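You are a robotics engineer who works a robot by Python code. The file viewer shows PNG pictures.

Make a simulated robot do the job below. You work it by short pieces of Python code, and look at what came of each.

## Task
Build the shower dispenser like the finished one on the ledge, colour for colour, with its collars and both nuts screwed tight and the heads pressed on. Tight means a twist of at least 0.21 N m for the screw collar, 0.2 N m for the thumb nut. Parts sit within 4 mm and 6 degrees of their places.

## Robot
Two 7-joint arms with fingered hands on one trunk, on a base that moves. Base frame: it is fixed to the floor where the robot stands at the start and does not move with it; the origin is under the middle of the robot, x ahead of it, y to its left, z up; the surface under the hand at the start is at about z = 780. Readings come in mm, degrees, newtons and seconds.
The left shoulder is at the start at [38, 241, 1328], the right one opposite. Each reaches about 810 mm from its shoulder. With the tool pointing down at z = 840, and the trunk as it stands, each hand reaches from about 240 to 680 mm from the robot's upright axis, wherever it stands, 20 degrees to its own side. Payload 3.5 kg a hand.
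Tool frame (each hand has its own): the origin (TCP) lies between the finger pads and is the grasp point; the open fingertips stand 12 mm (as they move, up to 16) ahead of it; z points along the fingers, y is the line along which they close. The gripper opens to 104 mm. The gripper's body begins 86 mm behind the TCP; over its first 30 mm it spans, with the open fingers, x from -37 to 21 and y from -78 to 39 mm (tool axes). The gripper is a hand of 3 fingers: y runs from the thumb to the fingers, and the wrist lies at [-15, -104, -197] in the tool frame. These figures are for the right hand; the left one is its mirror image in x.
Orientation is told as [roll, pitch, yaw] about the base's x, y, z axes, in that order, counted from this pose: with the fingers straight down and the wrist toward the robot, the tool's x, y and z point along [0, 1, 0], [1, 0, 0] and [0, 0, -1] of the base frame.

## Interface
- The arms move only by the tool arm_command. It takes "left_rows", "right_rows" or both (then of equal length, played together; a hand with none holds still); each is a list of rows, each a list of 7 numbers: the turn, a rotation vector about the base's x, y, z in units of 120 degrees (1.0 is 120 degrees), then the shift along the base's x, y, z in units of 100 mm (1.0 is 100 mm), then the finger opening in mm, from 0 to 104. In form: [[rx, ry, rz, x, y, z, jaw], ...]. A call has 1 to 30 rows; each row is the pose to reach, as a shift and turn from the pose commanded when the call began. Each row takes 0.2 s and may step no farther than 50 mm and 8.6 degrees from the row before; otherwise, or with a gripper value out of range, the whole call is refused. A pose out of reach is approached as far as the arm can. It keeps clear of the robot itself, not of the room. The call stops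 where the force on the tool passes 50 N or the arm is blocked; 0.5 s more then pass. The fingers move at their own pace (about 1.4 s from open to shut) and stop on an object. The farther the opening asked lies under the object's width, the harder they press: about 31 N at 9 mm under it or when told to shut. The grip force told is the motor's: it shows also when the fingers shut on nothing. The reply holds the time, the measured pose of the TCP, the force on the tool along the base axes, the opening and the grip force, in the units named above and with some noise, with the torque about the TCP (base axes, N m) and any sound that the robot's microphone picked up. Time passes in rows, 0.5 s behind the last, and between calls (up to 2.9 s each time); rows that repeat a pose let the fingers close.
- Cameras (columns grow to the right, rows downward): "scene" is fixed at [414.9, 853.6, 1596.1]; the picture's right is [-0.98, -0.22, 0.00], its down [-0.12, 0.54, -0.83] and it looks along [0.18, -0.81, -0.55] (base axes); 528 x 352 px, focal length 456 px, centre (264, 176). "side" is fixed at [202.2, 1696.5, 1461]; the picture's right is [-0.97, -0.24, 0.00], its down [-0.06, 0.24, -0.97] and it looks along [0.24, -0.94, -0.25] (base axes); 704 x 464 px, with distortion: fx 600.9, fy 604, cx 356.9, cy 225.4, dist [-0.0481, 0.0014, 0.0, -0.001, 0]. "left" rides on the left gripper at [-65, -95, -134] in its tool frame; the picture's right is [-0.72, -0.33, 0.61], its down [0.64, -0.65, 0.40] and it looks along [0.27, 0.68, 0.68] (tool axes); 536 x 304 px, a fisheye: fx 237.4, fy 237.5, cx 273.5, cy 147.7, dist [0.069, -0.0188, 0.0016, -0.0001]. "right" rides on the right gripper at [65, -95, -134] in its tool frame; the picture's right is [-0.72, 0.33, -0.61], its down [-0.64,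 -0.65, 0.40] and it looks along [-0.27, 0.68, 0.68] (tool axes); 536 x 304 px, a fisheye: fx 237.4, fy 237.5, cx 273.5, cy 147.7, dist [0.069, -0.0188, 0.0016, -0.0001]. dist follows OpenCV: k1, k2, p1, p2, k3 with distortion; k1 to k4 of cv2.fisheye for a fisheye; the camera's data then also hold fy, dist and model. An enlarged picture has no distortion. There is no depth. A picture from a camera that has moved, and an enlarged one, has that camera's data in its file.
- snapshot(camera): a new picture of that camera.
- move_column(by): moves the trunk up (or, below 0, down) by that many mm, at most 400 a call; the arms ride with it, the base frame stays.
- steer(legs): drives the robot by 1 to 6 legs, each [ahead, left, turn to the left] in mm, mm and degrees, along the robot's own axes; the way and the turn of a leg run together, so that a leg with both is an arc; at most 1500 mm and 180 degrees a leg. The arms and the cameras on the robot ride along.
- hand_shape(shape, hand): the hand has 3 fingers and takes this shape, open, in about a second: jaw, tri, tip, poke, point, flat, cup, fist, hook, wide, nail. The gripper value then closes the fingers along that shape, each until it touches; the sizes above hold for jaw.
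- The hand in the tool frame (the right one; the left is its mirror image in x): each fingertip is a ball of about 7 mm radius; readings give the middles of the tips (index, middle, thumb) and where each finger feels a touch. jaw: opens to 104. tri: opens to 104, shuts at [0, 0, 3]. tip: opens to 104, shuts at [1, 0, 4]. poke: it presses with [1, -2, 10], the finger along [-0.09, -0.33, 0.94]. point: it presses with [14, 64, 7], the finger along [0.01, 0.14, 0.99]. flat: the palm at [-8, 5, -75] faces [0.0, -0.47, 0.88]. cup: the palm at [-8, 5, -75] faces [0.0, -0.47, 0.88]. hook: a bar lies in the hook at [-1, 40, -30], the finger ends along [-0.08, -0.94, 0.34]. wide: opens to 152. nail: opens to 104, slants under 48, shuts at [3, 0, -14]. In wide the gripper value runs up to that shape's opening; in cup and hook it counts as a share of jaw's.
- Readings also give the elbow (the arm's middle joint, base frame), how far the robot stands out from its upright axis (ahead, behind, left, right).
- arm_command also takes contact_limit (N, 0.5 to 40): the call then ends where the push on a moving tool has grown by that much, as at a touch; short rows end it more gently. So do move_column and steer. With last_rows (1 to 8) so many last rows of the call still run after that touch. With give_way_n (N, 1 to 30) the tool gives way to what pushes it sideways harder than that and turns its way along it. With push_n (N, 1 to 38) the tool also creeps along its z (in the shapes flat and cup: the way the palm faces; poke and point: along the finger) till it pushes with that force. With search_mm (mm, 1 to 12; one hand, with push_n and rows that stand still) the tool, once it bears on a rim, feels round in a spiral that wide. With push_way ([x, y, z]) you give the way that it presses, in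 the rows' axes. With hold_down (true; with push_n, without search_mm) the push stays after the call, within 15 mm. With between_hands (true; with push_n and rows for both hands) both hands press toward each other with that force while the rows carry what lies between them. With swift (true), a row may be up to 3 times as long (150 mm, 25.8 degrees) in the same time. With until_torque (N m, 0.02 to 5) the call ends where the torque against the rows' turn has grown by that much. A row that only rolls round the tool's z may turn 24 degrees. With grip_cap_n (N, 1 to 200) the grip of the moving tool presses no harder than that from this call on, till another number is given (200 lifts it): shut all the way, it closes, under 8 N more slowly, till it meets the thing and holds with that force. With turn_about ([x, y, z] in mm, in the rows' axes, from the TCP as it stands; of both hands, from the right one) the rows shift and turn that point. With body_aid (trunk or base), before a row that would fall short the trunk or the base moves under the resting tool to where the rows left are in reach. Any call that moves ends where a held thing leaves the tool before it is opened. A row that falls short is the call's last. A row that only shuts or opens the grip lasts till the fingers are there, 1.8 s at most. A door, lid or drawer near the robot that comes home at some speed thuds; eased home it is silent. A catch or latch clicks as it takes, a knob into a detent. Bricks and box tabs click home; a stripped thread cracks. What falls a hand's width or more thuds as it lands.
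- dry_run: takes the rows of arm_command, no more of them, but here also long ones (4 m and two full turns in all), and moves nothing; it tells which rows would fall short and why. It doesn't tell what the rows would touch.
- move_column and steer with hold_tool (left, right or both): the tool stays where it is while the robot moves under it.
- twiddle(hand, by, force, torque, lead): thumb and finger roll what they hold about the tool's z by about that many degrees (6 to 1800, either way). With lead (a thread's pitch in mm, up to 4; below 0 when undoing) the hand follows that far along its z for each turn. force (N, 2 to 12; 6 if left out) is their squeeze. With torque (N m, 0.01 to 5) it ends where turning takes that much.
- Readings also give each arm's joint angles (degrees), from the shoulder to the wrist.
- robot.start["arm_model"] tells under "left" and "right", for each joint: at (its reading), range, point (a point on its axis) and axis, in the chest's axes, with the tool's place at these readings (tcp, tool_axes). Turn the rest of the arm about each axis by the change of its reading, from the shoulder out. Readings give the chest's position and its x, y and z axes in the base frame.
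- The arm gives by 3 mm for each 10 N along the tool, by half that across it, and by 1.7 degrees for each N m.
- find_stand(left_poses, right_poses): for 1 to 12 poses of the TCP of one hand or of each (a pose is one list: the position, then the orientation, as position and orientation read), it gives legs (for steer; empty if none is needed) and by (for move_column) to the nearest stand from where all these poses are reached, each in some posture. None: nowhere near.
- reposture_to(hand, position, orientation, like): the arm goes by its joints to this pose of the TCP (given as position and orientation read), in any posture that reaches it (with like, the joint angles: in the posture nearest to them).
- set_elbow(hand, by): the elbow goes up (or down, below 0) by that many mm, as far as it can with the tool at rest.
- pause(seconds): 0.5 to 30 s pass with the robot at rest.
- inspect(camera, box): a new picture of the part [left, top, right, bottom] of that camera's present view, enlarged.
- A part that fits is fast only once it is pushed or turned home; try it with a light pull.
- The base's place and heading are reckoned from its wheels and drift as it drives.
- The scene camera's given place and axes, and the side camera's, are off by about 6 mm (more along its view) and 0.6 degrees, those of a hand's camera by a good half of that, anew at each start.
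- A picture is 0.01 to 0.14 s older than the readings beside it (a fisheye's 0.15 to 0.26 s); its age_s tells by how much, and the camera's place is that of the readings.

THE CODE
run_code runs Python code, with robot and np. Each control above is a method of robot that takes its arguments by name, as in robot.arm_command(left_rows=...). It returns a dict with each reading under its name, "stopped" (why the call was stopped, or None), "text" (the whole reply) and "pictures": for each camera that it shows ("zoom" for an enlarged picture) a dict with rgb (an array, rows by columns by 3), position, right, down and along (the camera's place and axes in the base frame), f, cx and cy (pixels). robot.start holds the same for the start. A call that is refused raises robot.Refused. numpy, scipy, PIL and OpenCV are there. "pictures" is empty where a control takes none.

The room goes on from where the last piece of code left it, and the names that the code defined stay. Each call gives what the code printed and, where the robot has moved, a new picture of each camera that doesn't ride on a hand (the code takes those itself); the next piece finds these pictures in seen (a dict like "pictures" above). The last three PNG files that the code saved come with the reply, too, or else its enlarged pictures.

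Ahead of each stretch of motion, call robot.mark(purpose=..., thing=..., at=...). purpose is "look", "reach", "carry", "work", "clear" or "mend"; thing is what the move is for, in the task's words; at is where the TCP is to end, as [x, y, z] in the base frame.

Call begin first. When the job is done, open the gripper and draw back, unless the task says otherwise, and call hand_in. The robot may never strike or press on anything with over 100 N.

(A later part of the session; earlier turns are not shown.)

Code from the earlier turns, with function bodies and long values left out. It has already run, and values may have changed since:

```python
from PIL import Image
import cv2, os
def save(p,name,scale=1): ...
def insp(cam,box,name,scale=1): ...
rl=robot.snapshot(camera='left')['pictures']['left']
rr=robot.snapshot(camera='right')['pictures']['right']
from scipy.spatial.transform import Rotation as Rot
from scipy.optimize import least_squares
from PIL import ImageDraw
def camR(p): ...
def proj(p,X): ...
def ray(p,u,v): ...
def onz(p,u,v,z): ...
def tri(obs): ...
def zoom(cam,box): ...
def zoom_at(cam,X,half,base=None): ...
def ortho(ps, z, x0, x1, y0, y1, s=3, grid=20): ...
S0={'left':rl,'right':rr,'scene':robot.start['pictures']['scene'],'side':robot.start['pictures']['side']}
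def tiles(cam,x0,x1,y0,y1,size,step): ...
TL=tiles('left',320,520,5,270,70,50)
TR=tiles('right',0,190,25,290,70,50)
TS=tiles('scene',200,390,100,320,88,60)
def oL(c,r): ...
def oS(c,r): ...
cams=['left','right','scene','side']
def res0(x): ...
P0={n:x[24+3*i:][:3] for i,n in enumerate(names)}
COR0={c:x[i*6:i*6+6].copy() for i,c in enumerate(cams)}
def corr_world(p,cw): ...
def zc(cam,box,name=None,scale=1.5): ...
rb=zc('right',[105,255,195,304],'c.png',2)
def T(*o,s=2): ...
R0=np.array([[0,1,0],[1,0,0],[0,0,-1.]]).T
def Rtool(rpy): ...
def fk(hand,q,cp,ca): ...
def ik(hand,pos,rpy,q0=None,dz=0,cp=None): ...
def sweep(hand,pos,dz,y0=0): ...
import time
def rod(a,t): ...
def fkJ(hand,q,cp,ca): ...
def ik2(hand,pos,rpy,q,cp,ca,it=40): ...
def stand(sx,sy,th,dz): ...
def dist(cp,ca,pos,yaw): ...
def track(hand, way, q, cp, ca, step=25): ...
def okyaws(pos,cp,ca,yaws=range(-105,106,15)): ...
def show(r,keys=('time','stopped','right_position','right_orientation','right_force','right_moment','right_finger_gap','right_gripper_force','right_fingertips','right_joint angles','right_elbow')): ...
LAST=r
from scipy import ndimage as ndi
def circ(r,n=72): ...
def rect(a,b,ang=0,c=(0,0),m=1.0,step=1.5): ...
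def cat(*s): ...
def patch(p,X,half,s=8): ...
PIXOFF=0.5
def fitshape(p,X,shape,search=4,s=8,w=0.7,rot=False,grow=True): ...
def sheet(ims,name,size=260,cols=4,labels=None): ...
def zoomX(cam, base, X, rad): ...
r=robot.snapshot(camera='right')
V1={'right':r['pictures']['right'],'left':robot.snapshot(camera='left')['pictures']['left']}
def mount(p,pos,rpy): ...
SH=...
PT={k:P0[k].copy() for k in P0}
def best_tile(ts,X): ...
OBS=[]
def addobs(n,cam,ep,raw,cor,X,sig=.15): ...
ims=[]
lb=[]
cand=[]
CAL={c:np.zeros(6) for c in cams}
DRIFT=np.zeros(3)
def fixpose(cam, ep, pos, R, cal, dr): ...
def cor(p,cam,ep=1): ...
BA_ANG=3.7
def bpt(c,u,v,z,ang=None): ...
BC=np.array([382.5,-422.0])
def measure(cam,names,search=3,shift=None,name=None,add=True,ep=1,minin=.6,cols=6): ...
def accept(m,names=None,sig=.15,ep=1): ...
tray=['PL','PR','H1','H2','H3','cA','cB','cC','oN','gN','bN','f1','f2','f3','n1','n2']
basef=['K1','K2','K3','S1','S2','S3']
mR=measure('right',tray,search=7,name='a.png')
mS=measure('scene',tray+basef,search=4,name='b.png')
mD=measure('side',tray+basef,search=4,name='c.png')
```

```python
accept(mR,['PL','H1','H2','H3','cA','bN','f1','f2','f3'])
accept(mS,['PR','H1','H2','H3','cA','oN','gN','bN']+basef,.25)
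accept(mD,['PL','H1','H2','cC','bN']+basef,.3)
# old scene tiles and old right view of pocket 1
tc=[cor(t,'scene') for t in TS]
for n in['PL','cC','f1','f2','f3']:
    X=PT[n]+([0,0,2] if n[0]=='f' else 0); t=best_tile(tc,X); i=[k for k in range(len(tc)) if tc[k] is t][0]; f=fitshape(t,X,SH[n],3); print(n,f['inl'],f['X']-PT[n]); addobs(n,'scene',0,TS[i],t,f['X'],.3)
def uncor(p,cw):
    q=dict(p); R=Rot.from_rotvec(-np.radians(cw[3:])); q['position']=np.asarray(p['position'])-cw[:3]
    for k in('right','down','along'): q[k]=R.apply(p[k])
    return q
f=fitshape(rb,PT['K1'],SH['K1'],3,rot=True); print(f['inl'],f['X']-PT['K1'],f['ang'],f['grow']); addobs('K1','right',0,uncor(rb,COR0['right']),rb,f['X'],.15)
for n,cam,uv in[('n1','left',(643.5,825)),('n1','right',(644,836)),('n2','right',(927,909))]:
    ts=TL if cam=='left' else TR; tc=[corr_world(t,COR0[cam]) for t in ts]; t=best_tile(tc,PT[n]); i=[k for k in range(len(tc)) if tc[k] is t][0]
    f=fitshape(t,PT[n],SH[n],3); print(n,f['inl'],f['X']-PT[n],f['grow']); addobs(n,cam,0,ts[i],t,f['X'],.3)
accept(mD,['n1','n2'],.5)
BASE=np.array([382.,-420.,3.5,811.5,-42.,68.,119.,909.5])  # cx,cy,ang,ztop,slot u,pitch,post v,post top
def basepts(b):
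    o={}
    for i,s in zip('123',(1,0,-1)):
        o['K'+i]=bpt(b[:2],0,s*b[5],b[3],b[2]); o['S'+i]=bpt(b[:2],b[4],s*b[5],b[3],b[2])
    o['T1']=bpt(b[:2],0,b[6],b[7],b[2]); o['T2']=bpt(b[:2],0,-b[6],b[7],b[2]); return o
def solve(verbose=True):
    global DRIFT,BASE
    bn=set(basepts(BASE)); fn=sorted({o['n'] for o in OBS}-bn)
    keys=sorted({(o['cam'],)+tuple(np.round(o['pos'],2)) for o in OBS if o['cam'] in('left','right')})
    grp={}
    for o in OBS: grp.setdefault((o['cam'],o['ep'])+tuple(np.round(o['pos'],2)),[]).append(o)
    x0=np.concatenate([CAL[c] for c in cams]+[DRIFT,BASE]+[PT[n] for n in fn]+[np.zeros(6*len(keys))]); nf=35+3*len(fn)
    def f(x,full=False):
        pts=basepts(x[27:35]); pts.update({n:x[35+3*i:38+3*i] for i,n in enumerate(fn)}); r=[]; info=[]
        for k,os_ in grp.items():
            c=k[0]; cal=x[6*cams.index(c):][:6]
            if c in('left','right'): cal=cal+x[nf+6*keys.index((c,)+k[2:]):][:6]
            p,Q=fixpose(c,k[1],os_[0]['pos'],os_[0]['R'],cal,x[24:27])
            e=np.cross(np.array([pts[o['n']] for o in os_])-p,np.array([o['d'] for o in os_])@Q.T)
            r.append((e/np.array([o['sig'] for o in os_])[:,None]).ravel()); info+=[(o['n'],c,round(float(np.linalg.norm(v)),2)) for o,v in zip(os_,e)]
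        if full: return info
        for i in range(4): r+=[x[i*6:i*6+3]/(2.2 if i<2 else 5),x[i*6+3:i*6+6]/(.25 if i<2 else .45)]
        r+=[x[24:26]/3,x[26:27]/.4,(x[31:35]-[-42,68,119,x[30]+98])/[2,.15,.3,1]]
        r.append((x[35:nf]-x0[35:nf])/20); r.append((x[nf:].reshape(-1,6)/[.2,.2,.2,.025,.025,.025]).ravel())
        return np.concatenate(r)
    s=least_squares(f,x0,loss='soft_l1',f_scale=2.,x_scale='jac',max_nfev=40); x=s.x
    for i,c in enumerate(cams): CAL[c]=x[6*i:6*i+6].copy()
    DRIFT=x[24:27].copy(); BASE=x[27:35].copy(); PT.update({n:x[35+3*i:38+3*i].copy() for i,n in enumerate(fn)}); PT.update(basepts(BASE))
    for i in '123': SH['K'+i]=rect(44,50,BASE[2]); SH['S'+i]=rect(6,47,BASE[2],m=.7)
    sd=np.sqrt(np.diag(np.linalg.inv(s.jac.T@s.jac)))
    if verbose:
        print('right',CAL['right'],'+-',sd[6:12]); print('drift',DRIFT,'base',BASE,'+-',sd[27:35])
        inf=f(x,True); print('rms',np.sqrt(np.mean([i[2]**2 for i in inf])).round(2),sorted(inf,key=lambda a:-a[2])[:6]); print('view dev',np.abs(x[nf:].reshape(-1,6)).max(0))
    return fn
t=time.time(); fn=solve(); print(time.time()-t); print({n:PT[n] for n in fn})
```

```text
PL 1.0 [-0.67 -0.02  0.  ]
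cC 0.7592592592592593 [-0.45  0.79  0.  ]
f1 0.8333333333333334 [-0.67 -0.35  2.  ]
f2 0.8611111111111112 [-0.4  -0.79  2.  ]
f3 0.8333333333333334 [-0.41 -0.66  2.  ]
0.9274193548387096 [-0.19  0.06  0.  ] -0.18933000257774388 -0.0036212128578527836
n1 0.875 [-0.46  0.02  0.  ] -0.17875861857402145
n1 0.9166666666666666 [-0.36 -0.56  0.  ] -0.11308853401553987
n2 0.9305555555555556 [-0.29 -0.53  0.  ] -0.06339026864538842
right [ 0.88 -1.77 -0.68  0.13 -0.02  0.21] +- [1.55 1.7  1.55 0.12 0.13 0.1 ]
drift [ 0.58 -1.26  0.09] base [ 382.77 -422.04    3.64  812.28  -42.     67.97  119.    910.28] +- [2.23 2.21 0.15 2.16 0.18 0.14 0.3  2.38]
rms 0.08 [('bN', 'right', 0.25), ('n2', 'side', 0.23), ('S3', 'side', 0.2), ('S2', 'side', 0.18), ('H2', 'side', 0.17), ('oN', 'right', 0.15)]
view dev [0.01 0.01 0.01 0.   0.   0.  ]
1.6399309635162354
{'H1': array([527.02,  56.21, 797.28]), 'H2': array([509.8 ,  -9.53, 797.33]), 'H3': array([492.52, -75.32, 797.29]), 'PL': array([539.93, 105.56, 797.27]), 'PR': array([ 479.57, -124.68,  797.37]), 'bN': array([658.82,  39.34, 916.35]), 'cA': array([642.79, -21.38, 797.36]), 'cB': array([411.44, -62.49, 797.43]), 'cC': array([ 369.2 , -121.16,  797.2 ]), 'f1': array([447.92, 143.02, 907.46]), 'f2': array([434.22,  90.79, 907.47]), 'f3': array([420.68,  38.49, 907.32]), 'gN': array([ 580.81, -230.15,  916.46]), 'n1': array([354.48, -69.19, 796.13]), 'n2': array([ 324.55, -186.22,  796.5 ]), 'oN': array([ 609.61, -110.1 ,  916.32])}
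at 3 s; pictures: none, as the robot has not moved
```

```python
TLc=[cor(p,'left',0) for p in [rl]+TL]; TRc=[cor(p,'right',0) for p in [rr]+TR]
A=ortho(TRc,827,505,575,-245,-45,5.5,10); B=ortho(TLc,827,505,575,-245,-45,5.5,10)
Image.fromarray(np.vstack([np.array(A),np.array(B)])).save('a.png')
cp,ca=np.array(LAST['chest position']),np.array(LAST['chest axes']); qn=LAST['right_joint angles']
for nm,S,L in(('g',PT['S1'],[540,-148]),('b',PT['S2'],[523,-212]),('o',PT['S3'],[557,-84])):
    for y1 in(183.6,-176.4):
        e,qs=track('right',[([574,-37,1087],15),(L+[820],-15),(L+[900],-15),([S[0],S[1],975],y1),([S[0],S[1],828],y1)],qn,cp,ca)
        print(nm,y1,e.round(0),qs[-1].round(0),fkJ('right',qs[-1],cp,ca)[2][3].round(0))
```

```text
g 183.6 [ 0.  0.  0.  0. 36.] [ -64.  116.   -6.   92.  120.  -49. -170.] [ 327. -334. 1315.]
g -176.4 [0. 0. 0. 0. 0.] [ 42.   0.  86.  84. -73. -99. 106.] [ 320.  -84. 1057.]
b 183.6 [ 0.  0.  0. 19. 61.] [ -64.  106.   -1.   84.  110.  -57. -170.] [ 291. -361. 1298.]
b -176.4 [0. 0. 0. 0. 0.] [ 41.  13.  86.  70. -71. -98. 107.] [ 325. -153. 1065.]
o 183.6 [  0.   0.   0. 118. 127.] [ -64.   88.   19.   78.   85.  -71. -170.] [ 219. -393. 1268.]
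o -176.4 [0. 0. 0. 0. 0.] [ 39.  29.  85.  47. -67. -96. 113.] [ 316. -233. 1091.]
at 3 s; pictures: a.png
```

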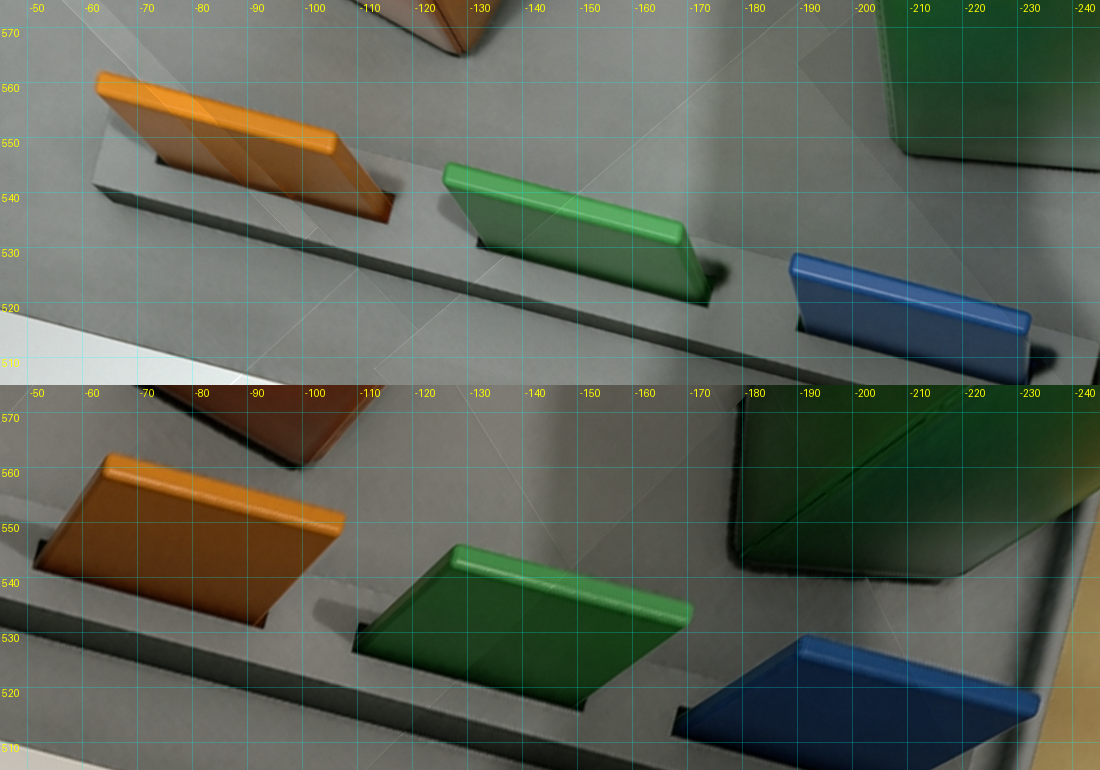

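```python
MP=[np.array([65,-95,-133.6])]; MR=[Rot.from_matrix(mount(V1['right'],LAST['right_position'],LAST['right_orientation'])[1]),Rot.from_matrix(mount(rr,robot.start['right_position'],robot.start['right_orientation'])[1])]
MP+=[mount(rr,robot.start['right_position'],robot.start['right_orientation'])[0]]
ST=dict(yaw=15.,jaw=104.)
def snap(cam='right'): return robot.snapshot(camera=cam)['pictures'][cam]
def toolpose(p=None):
    p=p or snap(); M=Rot.concatenate(MR).mean().as_matrix()
    R=Rot.from_matrix(camR(p).T@M).as_matrix(); pos=np.array(p['position'])-R@np.mean(MP,0)
    rpy=Rot.from_matrix(R@R0.T).as_euler('xyz',degrees=True); rpy[2]+=360*np.round((ST['yaw']-rpy[2])/360)
    return pos,rpy,R
def after(r,quiet=False,still=True):
    global LAST,HERE,PIC
    LAST=r; y=r['right_orientation'][2]; PIC=snap()
    if still:
        m=mount(PIC,r['right_position'],r['right_orientation'])
        if np.linalg.norm(m[0]-np.mean(MP,0))<3: MP.append(m[0]); MR.append(Rot.from_matrix(m[1]))
    ST['yaw']=y+360*np.round((ST['yaw']-y)/360); HERE=toolpose(PIC)
    if not quiet:
        print('t',r['time'],'stopped:',r['stopped'],'| pos',HERE[0],'rpy',HERE[1],'read',r['right_position'],'F',r['right_force'],'M',r['right_moment'],'gap',r['right_finger_gap'],'grip',r['right_gripper_force'])
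        ex=[l for l in r['text'].split('\n') if not l.startswith(('left_','right_pos','right_ori','right_force','right_mom','right_finger_gap','right_gripper','time','trunk','robot x','stands','chest','right_shape','right_elbow'))]
        print('   ',' | '.join(ex))
    return r
def plan(way,start=None,acc=.3):
    # way: dicts p, yaw (or rpy), jaw, v (share of full speed), r (corner radius at this point)
    pos,rpy,_=start or HERE
    K=[np.r_[pos,rpy,ST['jaw']]]; vs=[]; rs=[0]
    for w in way:
        k=K[-1].copy()
        if 'p' in w: k[:3]=w['p']
        if 'd' in w: k[:3]+=w['d']
        if 'yaw' in w: k[3:6]=[0,0,w['yaw']]
        if 'rpy' in w: k[3:6]=w['rpy']
        if 'jaw' in w: k[6]=w['jaw']
        K.append(k); vs.append(w.get('v',1.)); rs.append(w.get('r',0))
    K=np.array(K); L=np.maximum(np.linalg.norm(np.diff(K[:,:3],axis=0),axis=1),1e-6); pts=[K[0]]; vv=[vs[0]]
    for i in range(1,len(K)):
        a=pts[-1].copy(); r=rs[i] if i<len(K)-1 else 0
        f0=min(r/L[i-1],.5); b=K[i]+(K[i-1]-K[i])*f0
        for s in np.linspace(0,1,61)[1:]: pts.append(a+(b-a)*s); vv.append(vs[i-1])
        if r:
            c=K[i]+(K[i+1]-K[i])*min(r/L[i],.5)
            for s in np.linspace(0,1,31)[1:]: pts.append((1-s)**2*b+2*s*(1-s)*K[i]+s*s*c); vv.append(vs[i-1]*(1-s)+vs[i]*s)
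    pts=np.array(pts); d=np.diff(pts,axis=0)
    ds=np.maximum.reduce([np.linalg.norm(d[:,:3],axis=1)/46,np.linalg.norm(d[:,3:6],axis=1)/8.2,np.abs(d[:,6])/15,np.full(len(d),1e-5)])
    v=np.array(vv,float); v[0]=v[-1]=.06
    for i in range(1,len(v)): v[i]=min(v[i],np.sqrt(v[i-1]**2+2*acc*ds[i-1]))
    for i in range(len(v)-2,-1,-1): v[i]=min(v[i],np.sqrt(v[i+1]**2+2*acc*ds[i]))
    t=np.r_[0,np.cumsum(2*ds/(v[1:]+v[:-1]))]; n=max(1,int(np.ceil(t[-1]))); ts=np.linspace(0,t[-1],n+1)[1:]
    return K[0],np.stack([np.interp(ts,t,pts[:,k]) for k in range(7)],1)
def torows(k0,P):
    Ri=Rot.from_euler('xyz',k0[3:6],degrees=True).inv(); rows=[]; prev=np.zeros(3)
    for k in P:
        rv=(Rot.from_euler('xyz',k[3:6],degrees=True)*Ri).as_rotvec(); n=np.linalg.norm(rv)
        if n>1e-6:
            alt=rv*(1-2*np.pi/n)
            if np.linalg.norm(alt-prev)<np.linalg.norm(rv-prev): rv=alt
        prev=rv; rows.append([float(a) for a in np.r_[np.degrees(rv)/120,(k[:3]-k0[:3])/100,np.clip(k[6],0,104)]])
    return rows
def dry(way):
    k0,P=plan(way); rows=torows(k0,P)
    if len(rows)>30: rows=[rows[i] for i in np.linspace(0,len(rows)-1,30).round().astype(int)]
    print(len(P),'rows;',robot.dry_run(right_rows=rows)['text'])
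def go(way,hold=0,quiet=False,acc=.3,**kw):
    k0,P=plan(way,acc=acc); P=np.vstack([P]+[P[-1:]]*hold)
    while len(P):
        Q,P=P[:30],P[30:]; r=robot.arm_command(right_rows=torows(k0,Q),**kw); k0=Q[-1]
        if r['stopped']: break
    ST['jaw']=float(k0[6]); ST['yaw']=float(k0[5]) if not r['stopped'] else (ST['yaw']+k0[5])/2
    return after(r,quiet)
def grip(j,n=1,**kw):
    r=robot.arm_command(right_rows=[[0,0,0,0,0,0,j]]*n,**kw); ST['jaw']=float(j); return after(r)
HERE=toolpose(); print(HERE[:2])
LAB=dict(g=np.array([537.5,-147.7,828.5]),b=np.array([521,-210.6,828.5]),o=np.array([554.3,-84.7,828.5])); TA=-14.7
robot.mark(purpose='reach',thing='green label',at=[537.5,-147.7,823])
way=[dict(p=[537.5,-147.7,900],yaw=TA,jaw=22,r=20),dict(p=[537.5,-147.7,865])]
dry(way); r=go(way); print(r['pictures'].keys())
save(PIC,'a.png',2)
m1=measure('right',['PR','H2','H3','cA','oN','bN','H1','PL'],search=3,name='b.png')
z=zoomX('side',cor(snap('side'),'side'),HERE[0]+[0,0,25],95); save(z,'c.png',1.5)
```

```text
(array([ 576.08,  -38.85, 1086.96]), array([-0.02, -0.06, 14.93]))
10 rows; every row is in reach
right fingertips at the last pose, as now bent (base frame): [[594.0, -155.0, 861.0], [591.0, -172.0, 860.0], [480.0, -131.0, 862.0]]
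t 5.5 stopped: None | pos [ 537.48 -148.37  864.72] rpy [  0.27   0.27 -14.72] read [538.1, -147.2, 863.6] F [1.2, 0.1, 0.0] M [0.02, 0.02, -0.01] gap 20.2 grip 0.1
    right_fingertips: [[5.8, 14.2, 2.7], [-11.6, 13.7, 2.9], [0.9, -11.9, 1.4]] | right_joint angles: [-0.5, 29.3, -1.5, 109.7, 6.0, -73.8, 41.7] | right joints allow a turn about the tool's z of: [180.0, -210.0]
dict_keys([])
right PR 0.92 g0.07 a0.0 [-0.92 -2.56  0.  ]
right H2 0.94 g0.22 a0.0 [-0.8  -1.83  0.  ]
right H3 0.92 g0.10 a-0.0 [-0.71 -2.27  0.  ]
right cA 1.00 g0.04 a0.0 [ 0.21 -1.86  0.  ]
right oN 0.98 g0.02 a0.0 [ 1.17 -3.09  0.  ]
right H1 0.93 g0.25 a0.0 [-0.65 -1.4   0.  ]
at 5 s; pictures: scene, side, a.png, b.png, c.png
```

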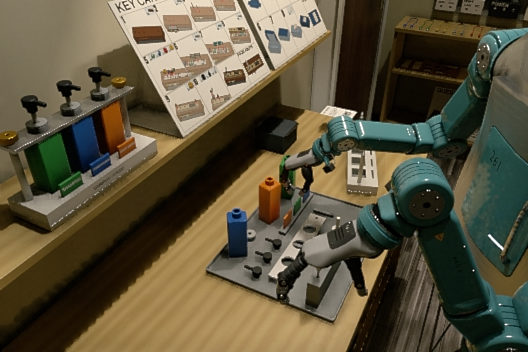

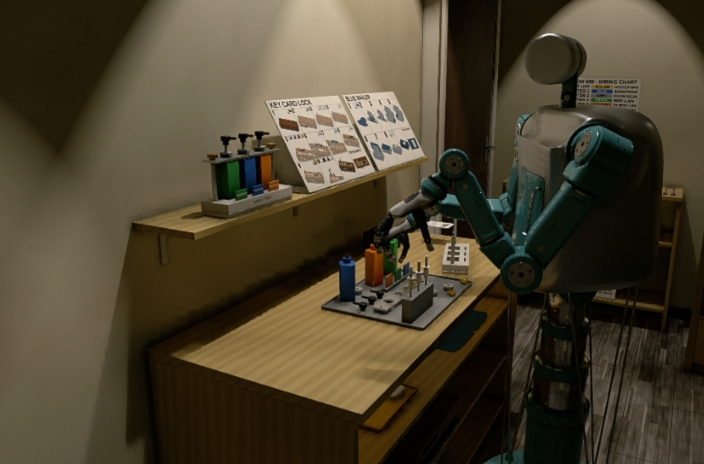

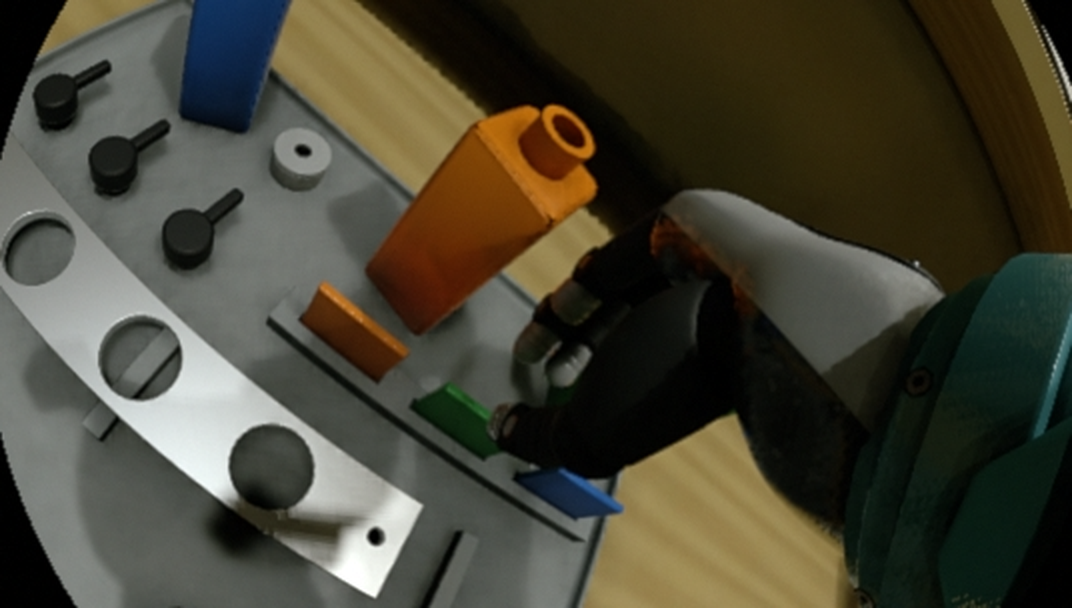

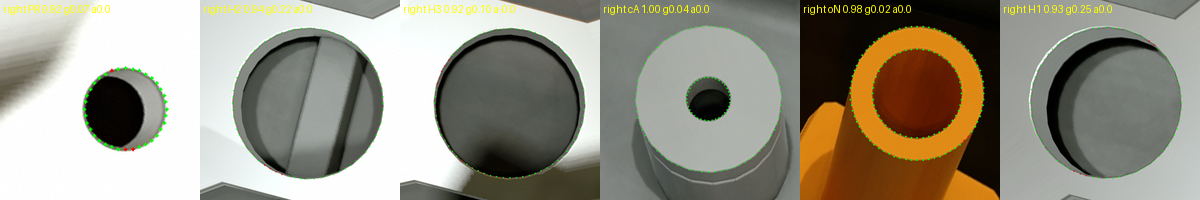

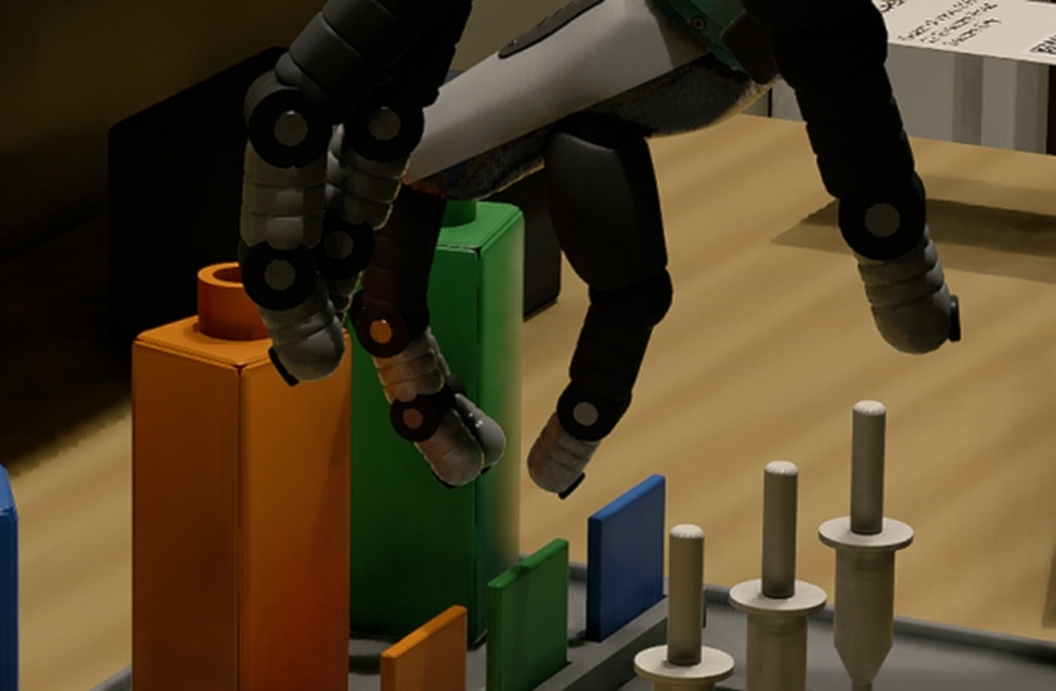

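```python
accept(m1); old={k:v.copy() for k,v in PT.items()}; solve()
print({k:PT[k]-old[k] for k in('H3','PR','oN','K1')})
def overlay(p,pts,name,scale=2,balls=()):
    im=Image.fromarray(np.asarray(p['rgb']).astype(np.uint8)); im=im.resize((int(im.width*scale),int(im.height*scale)),Image.LANCZOS); d=ImageDraw.Draw(im)
    for line in pts:
        uv=proj(p,np.array(line,float))*scale
        if len(uv)==1: u,v=uv[0]; d.line([u-5,v,u+5,v],fill=(255,0,0)); d.line([u,v-5,u,v+5],fill=(255,0,0))
        else: d.line([tuple(a) for a in uv],fill=(255,0,255))
    for c,rad in balls:
        w=np.asarray(c)-p['position']; w/=np.linalg.norm(w); a=np.cross(w,[0,0,1]); a/=np.linalg.norm(a); b=np.cross(w,a)
        t=np.linspace(0,2*np.pi,40)[:,None]; d.line([tuple(q) for q in proj(p,c+rad*(a*np.cos(t)+b*np.sin(t)))*scale],fill=(0,255,255))
    if name: im.save(name)
    return im
def tips(): return HERE[0]+np.array(LAST['right_fingertips'])@HERE[2].T
def zv(cam,X,rad): 
    z=zoomX(cam,cor(snap(cam),cam),X,rad); return None if z is None else cor(z,cam)
z=zv('right',HERE[0]-[0,0,10],40); overlay(z,[],'a.png',2,[(t,7) for t in tips()])
z=zv('side',HERE[0]-[0,0,10],40); overlay(z,[],'b.png',1.5,[(t,7) for t in tips()])
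z=zv('right',LAB['o']*.5+LAB['g']*.5,65); ortho([z],828.5,505,575,-185,-50,7,10).save('c.png')
```

```text
right [-1.23 -0.98 -3.92  0.01  0.05  0.21] +- [1.3  1.11 1.4  0.1  0.11 0.1 ]
drift [ 0.22 -1.28  0.09] base [ 378.5  -420.07    3.53  815.25  -41.84   67.94  119.    913.25] +- [1.29 1.05 0.14 1.98 0.16 0.14 0.3  2.22]
rms 0.09 [('bN', 'right', 0.31), ('n2', 'side', 0.3), ('H2', 'side', 0.19), ('S3', 'side', 0.18), ('S2', 'side', 0.17), ('cC', 'side', 0.16)]
view dev [0.15 0.08 0.07 0.01 0.   0.01]
{'H3': array([-4.14,  0.41,  2.58]), 'PR': array([-4.21,  0.66,  2.68]), 'oN': array([-4.69,  0.43,  2.05]), 'K1': array([-4.13,  1.94,  2.97])}
at 5 s; pictures: a.png, b.png, c.png
```

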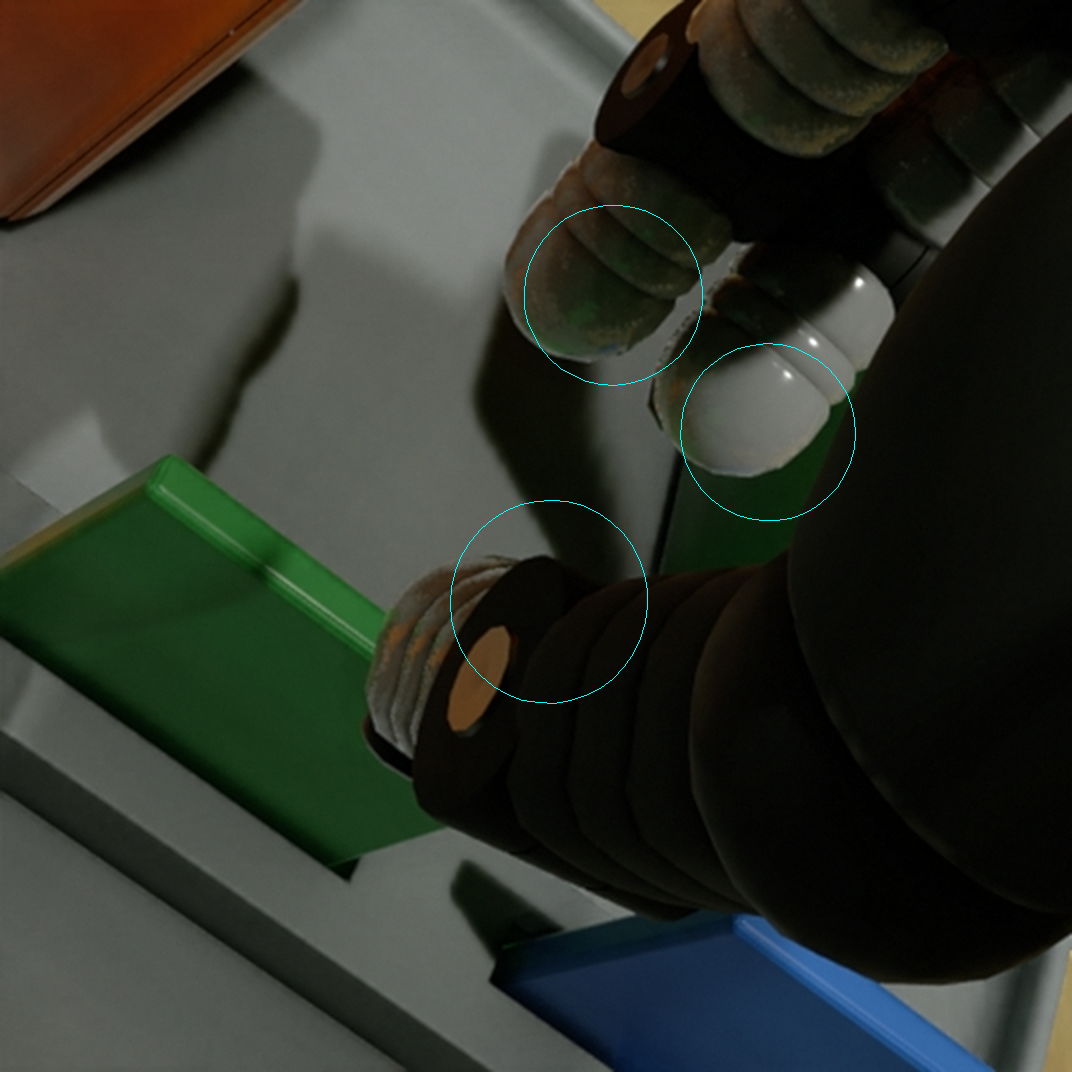

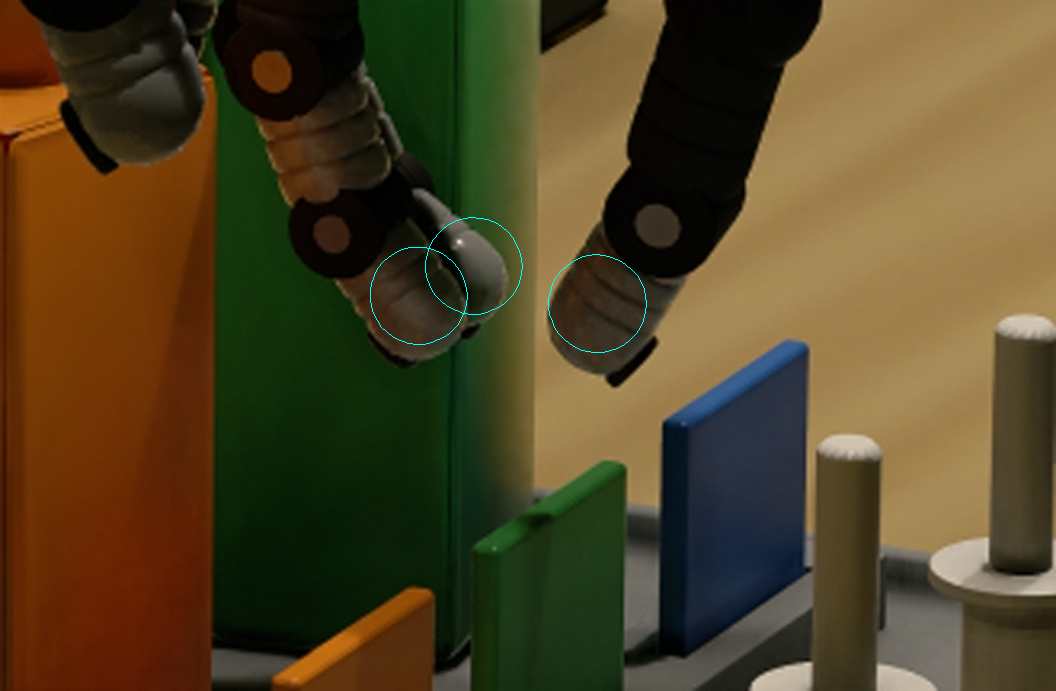

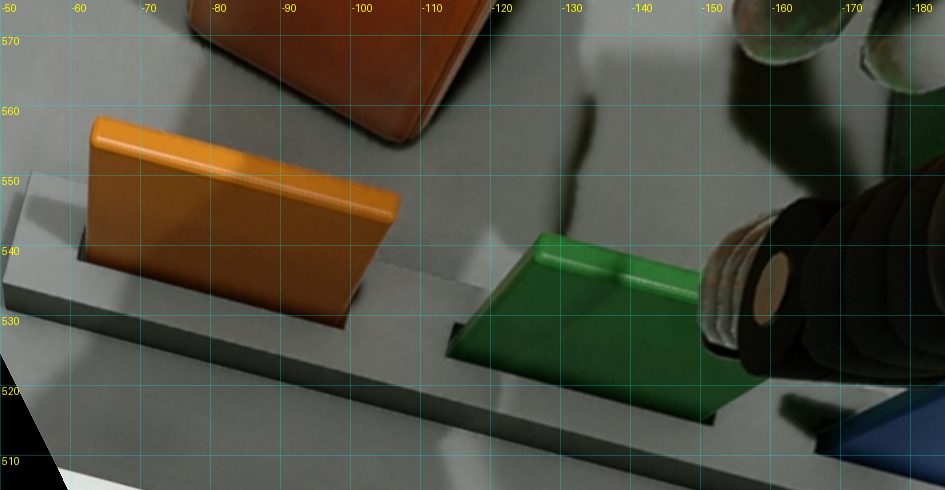

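```python
r=robot.snapshot(camera='right'); print(r['text'],r['taken'],r['pictures']['right']['position'],PIC['position'],r['pictures']['right']['age_s'])
after(robot.pause(seconds=0.5)); print(PIC['position'],PIC['age_s'])
z=zv('right',HERE[0]-[0,0,10],40); overlay(z,[],'a.png',1.5,[(t,7) for t in tips()])
z=zv('side',HERE[0]-[0,0,10],40); overlay(z,[],'b.png',1.5,[(t,7) for t in tips()])
z=zv('scene',HERE[0]-[0,0,10],40); overlay(z,[],'c.png',2,[(t,7) for t in tips()])
m2=measure('right',['PR','H2','H3','cA','oN','H1'],search=3)
```

```text
taken  [462.  -62.6 999.3] [462.  -62.6 999.3] 0.191
t 6.0 stopped: None | pos [ 537.69 -148.11  864.09] rpy [  0.24   0.24 -14.7 ] read [538.2, -147.3, 863.3] F [0.3, -0.4, 0.9] M [-0.01, 0.01, 0.02] gap 21.8 grip 0.2
    right_mean force: [0.22, -0.05, -0.11] | right_fingertips: [[6.1, 17.9, 4.2], [-11.2, 18.2, 4.8], [0.7, -18.8, 3.0]] | right_joint angles: [-0.5, 29.3, -1.6, 109.6, 6.0, -73.7, 41.6]
[462.  -62.6 998.9] 0.2
right PR 0.94 g0.05 a0.0 [-0.06 -0.02  0.  ]
right H2 0.94 g0.06 a-0.0 [-0.13 -0.05  0.  ]
right H3 0.93 g-0.09 a0.0 [ 0.04 -0.    0.  ]
right cA 0.83 g-0.17 a0.0 [-0.2  -0.06  0.  ]
right oN 0.98 g-0.23 a0.0 [-0.19 -0.07  0.  ]
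right H1 0.94 g0.07 a0.0 [-0.05  0.01  0.  ]
at 6 s; pictures: scene, side, a.png, b.png, c.png
```

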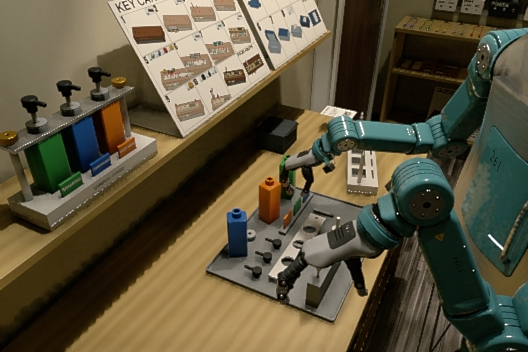

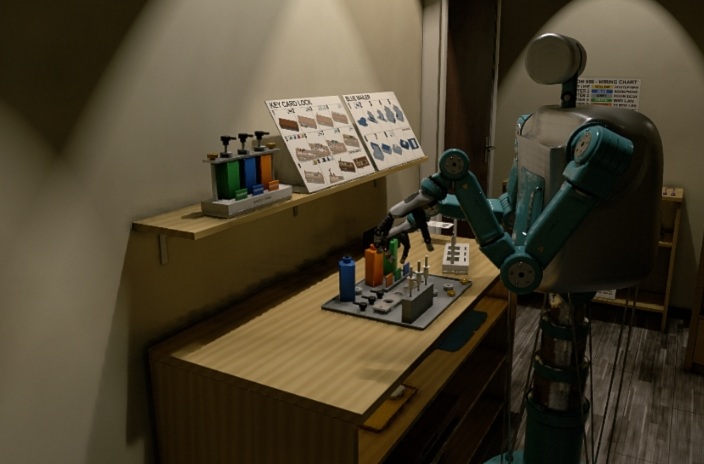

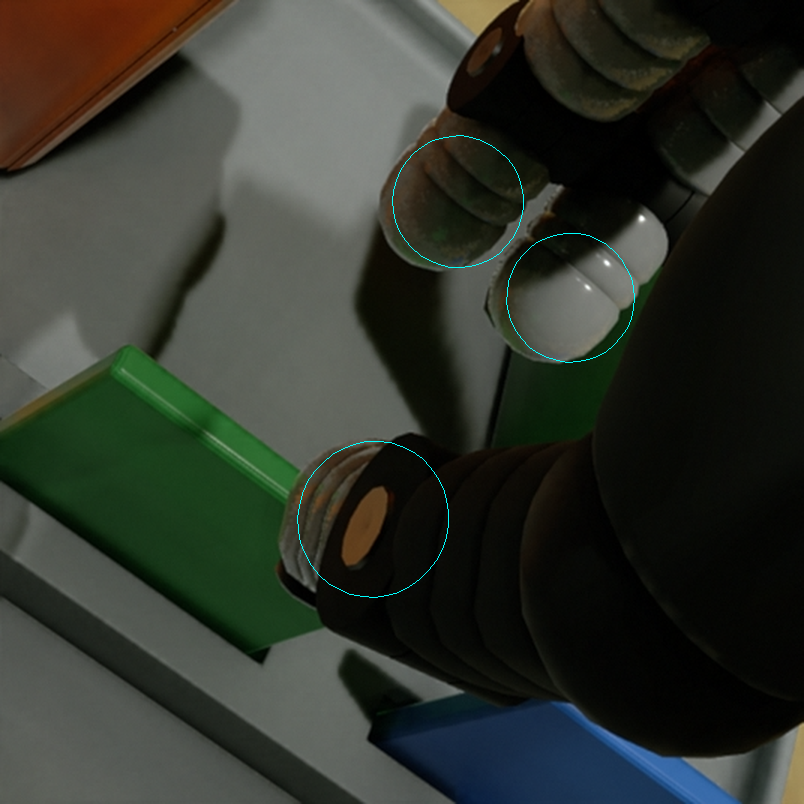

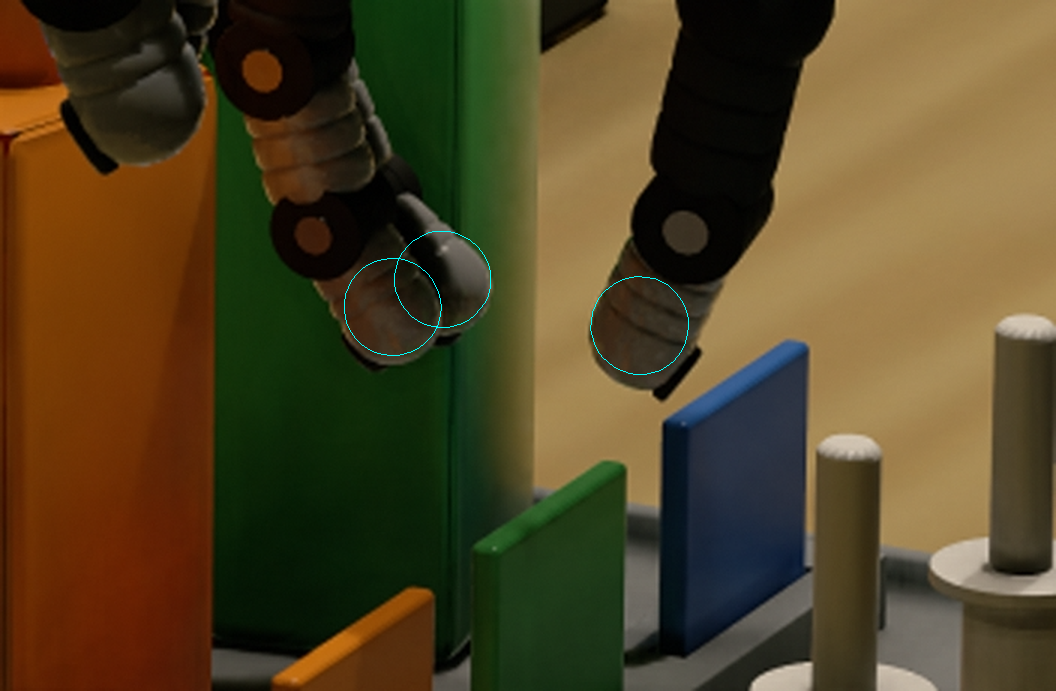

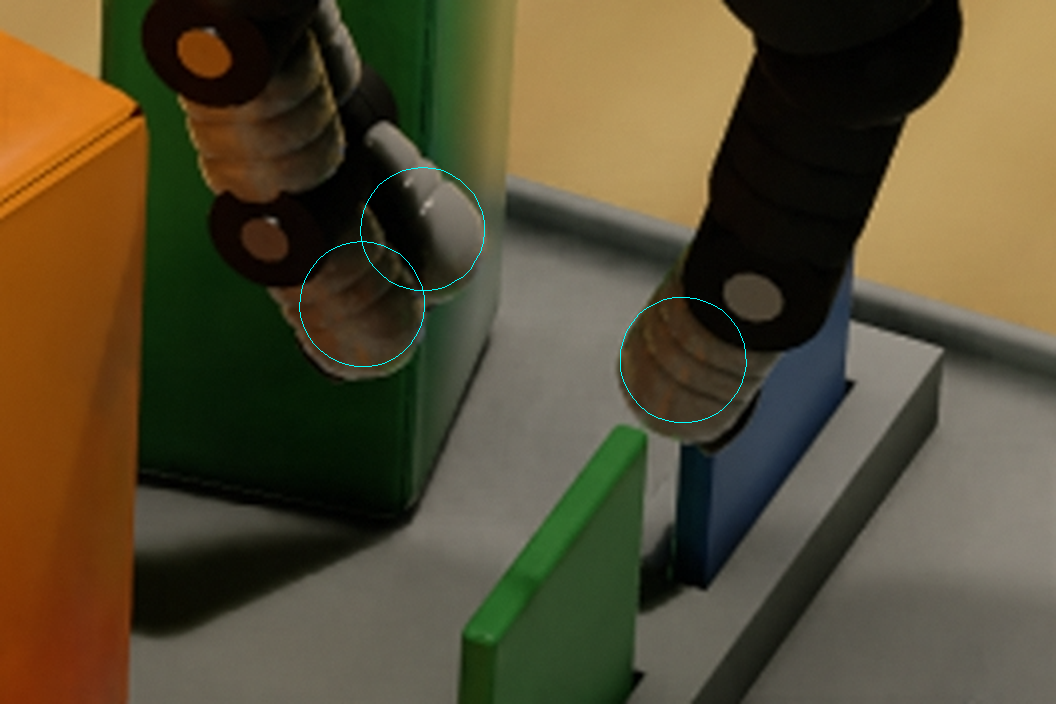

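```python
accept(m2)
LAB=dict(g=np.array([533.0,-147.5,831]),b=np.array([516.4,-210.4,831]),o=np.array([549.5,-84.5,831]))
go([dict(p=[533.3,-147.5,845],yaw=TA,v=.5,r=6),dict(p=[533.3,-147.5,825.5],v=.25)])
grip(0,3)
save(zv('right',HERE[0]-[0,0,10],40),'a.png',1.5)
save(zv('side',HERE[0]-[0,0,10],40),'b.png',1.5)
```

```text
t 7.0 stopped: None | pos [ 533.41 -146.33  824.82] rpy [ -0.29   0.06 -14.61] read [534.5, -145.9, 825.5] F [0.8, 0.0, -0.1] M [-0.01, 0.0, 0.01] gap 22.0 grip 0.1
    right_fingertips: [[6.1, 17.9, 4.2], [-11.2, 18.2, 4.8], [0.7, -18.8, 3.0]] | right_joint angles: [-1.8, 27.1, -3.3, 104.0, 2.3, -67.1, 42.6] | right joints allow a turn about the tool's z of: [170.0, -200.0]
t 8.6 stopped: None | pos [ 535.07 -146.48  825.25] rpy [ -0.25  -0.12 -14.64] read [534.9, -145.8, 826.0] F [0.8, -0.6, 0.5] M [0.01, -0.1, 0.03] gap 0.0 grip 31.4
    right_mean force: [0.36, 0.04, 0.09] | right_fingertips: [[4.7, 5.2, 2.2], [-9.4, 6.0, 4.6], [-0.2, -7.1, 2.5]] | right_touch: [[6.3, 2.0, 3.5], [-9.6, 1.7, 3.4], [0.0, -3.3, 1.3]] | right_joint angles: [-1.8, 27.1, -3.2, 104.0, 2.3, -67.0, 42.6] | right joints allow a turn about the tool's z of: [170.0, -200.0]
at 9 s; pictures: scene, side, a.png, b.png
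```

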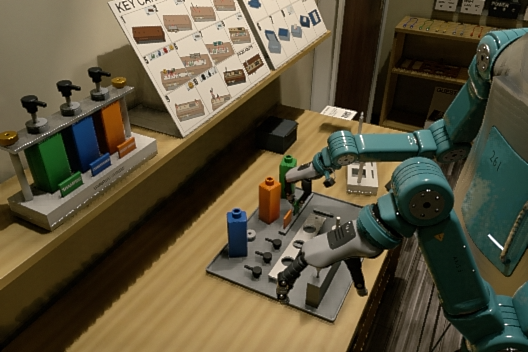

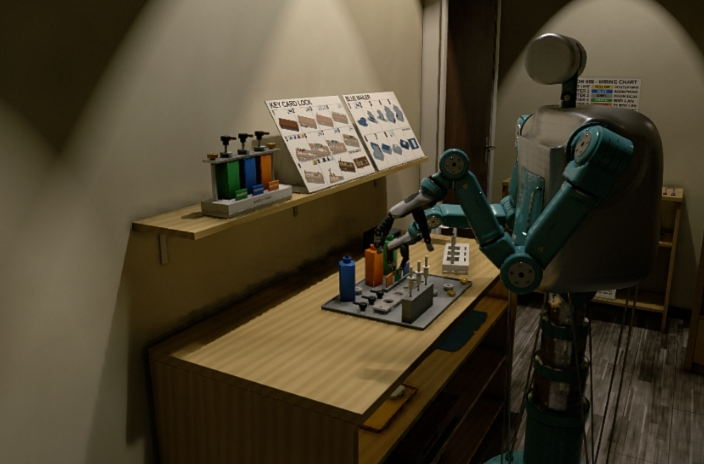

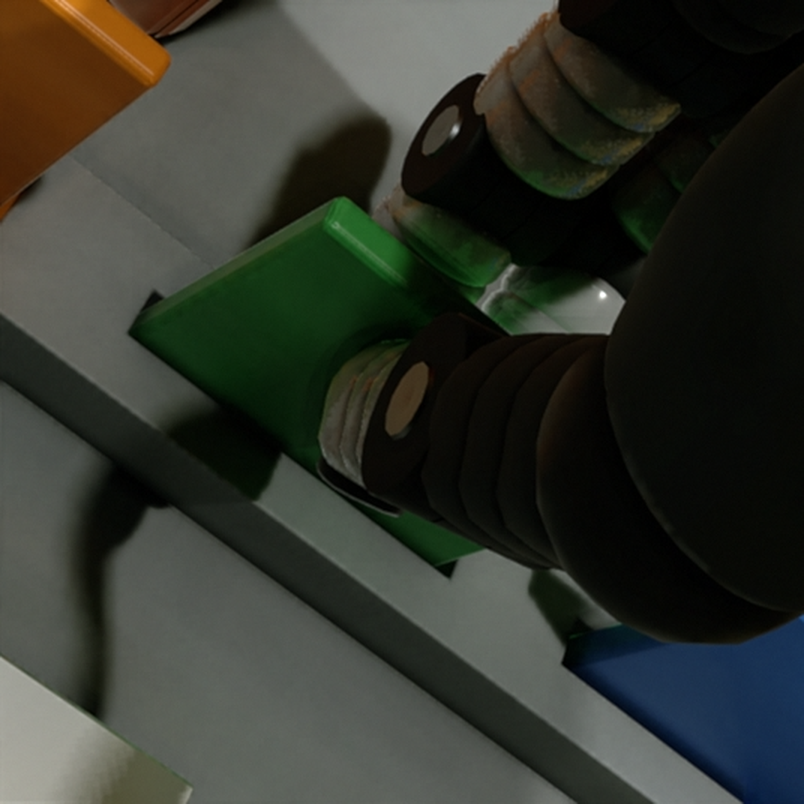

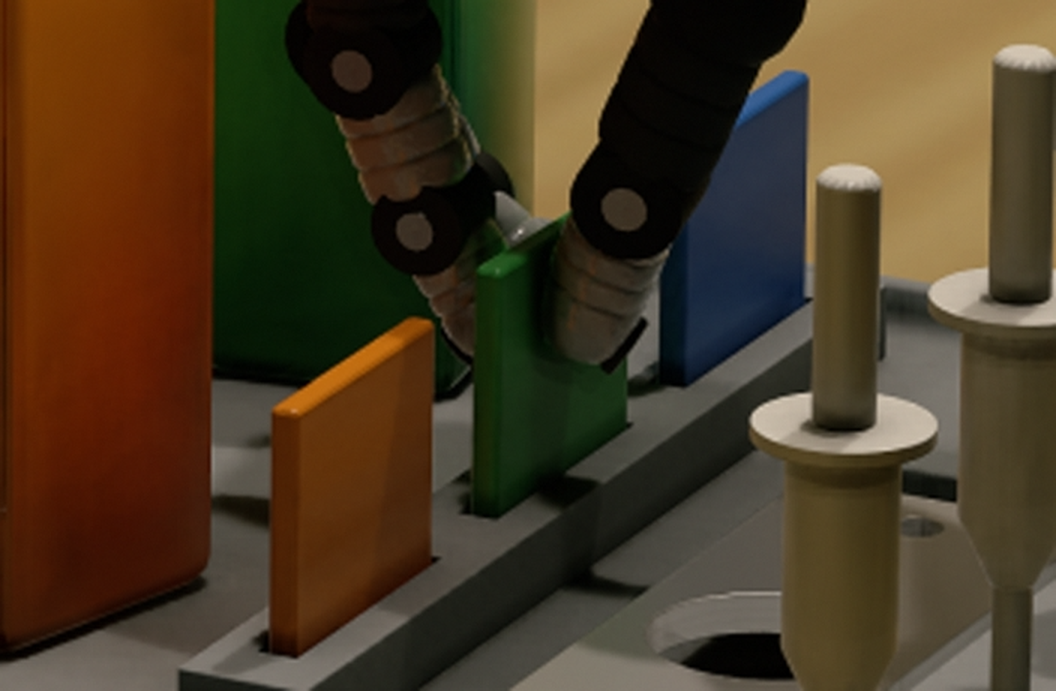

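```python
robot.mark(purpose='carry',thing='green label',at=[340,-355,830])
go([dict(d=[0,0,30],v=.25,r=6),dict(p=[520,-156,900],v=.7,r=25),dict(p=[410,-225,940],yaw=10)],hold=1)
X=HERE[0]-[0,0,16]
zs=zv('scene',X,45); save(zs,'a.png',2)
zd=zv('side',X,45); save(zd,'b.png',1.5)
zr=zv('right',X,40); save(zr,'c.png',1.5)
m=measure('right',['PR','H3','H2','cB','cC','n1','n2','oN','gN'],search=3)
```

```text
t 11.0 stopped: None | pos [ 408.91 -224.08  940.11] rpy [ 0.12 -0.21  9.81] read [408.1, -224.8, 940.3] F [-0.9, 0.5, -0.2] M [0.02, 0.01, 0.0] gap 0.0 grip 30.8
    right_fingertips: [[4.7, 5.2, 2.2], [-10.8, 6.1, 4.3], [-0.2, -7.1, 2.5]] | right_touch: [[5.2, 1.6, 2.9], [-10.2, 0.8, 3.2], [-0.6, -3.9, 2.8]] | right_joint angles: [-45.7, 41.5, 35.4, 134.0, 42.9, -57.9, 16.1] | right joints allow a turn about the tool's z of: [100.0, -240.0]
right PR 0.94 g-0.08 a0.0 [-1.88  0.28  0.  ]
right H3 0.93 g-0.09 a0.0 [-1.99 -0.04  0.  ]
right H2 0.92 g-0.11 a0.0 [-1.86 -0.32  0.  ]
right cB 0.73 g-0.29 a0.0 [-1.51  0.03  0.  ]
right cC 0.78 g-0.29 a0.0 [-1.35  0.56  0.  ]
right n1 0.88 g-0.11 a0.0 [-1.06  0.63  0.  ]
right n2 0.83 g-0.37 a0.0 [-1.31  1.03  0.  ]
right oN 0.97 g-0.29 a0.0 [-3.52 -0.31  0.  ]
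right gN 0.44 g-0.32 a0.0 [-3.9   0.74  0.  ]
at 11 s; pictures: scene, side, a.png, b.png, c.png
```

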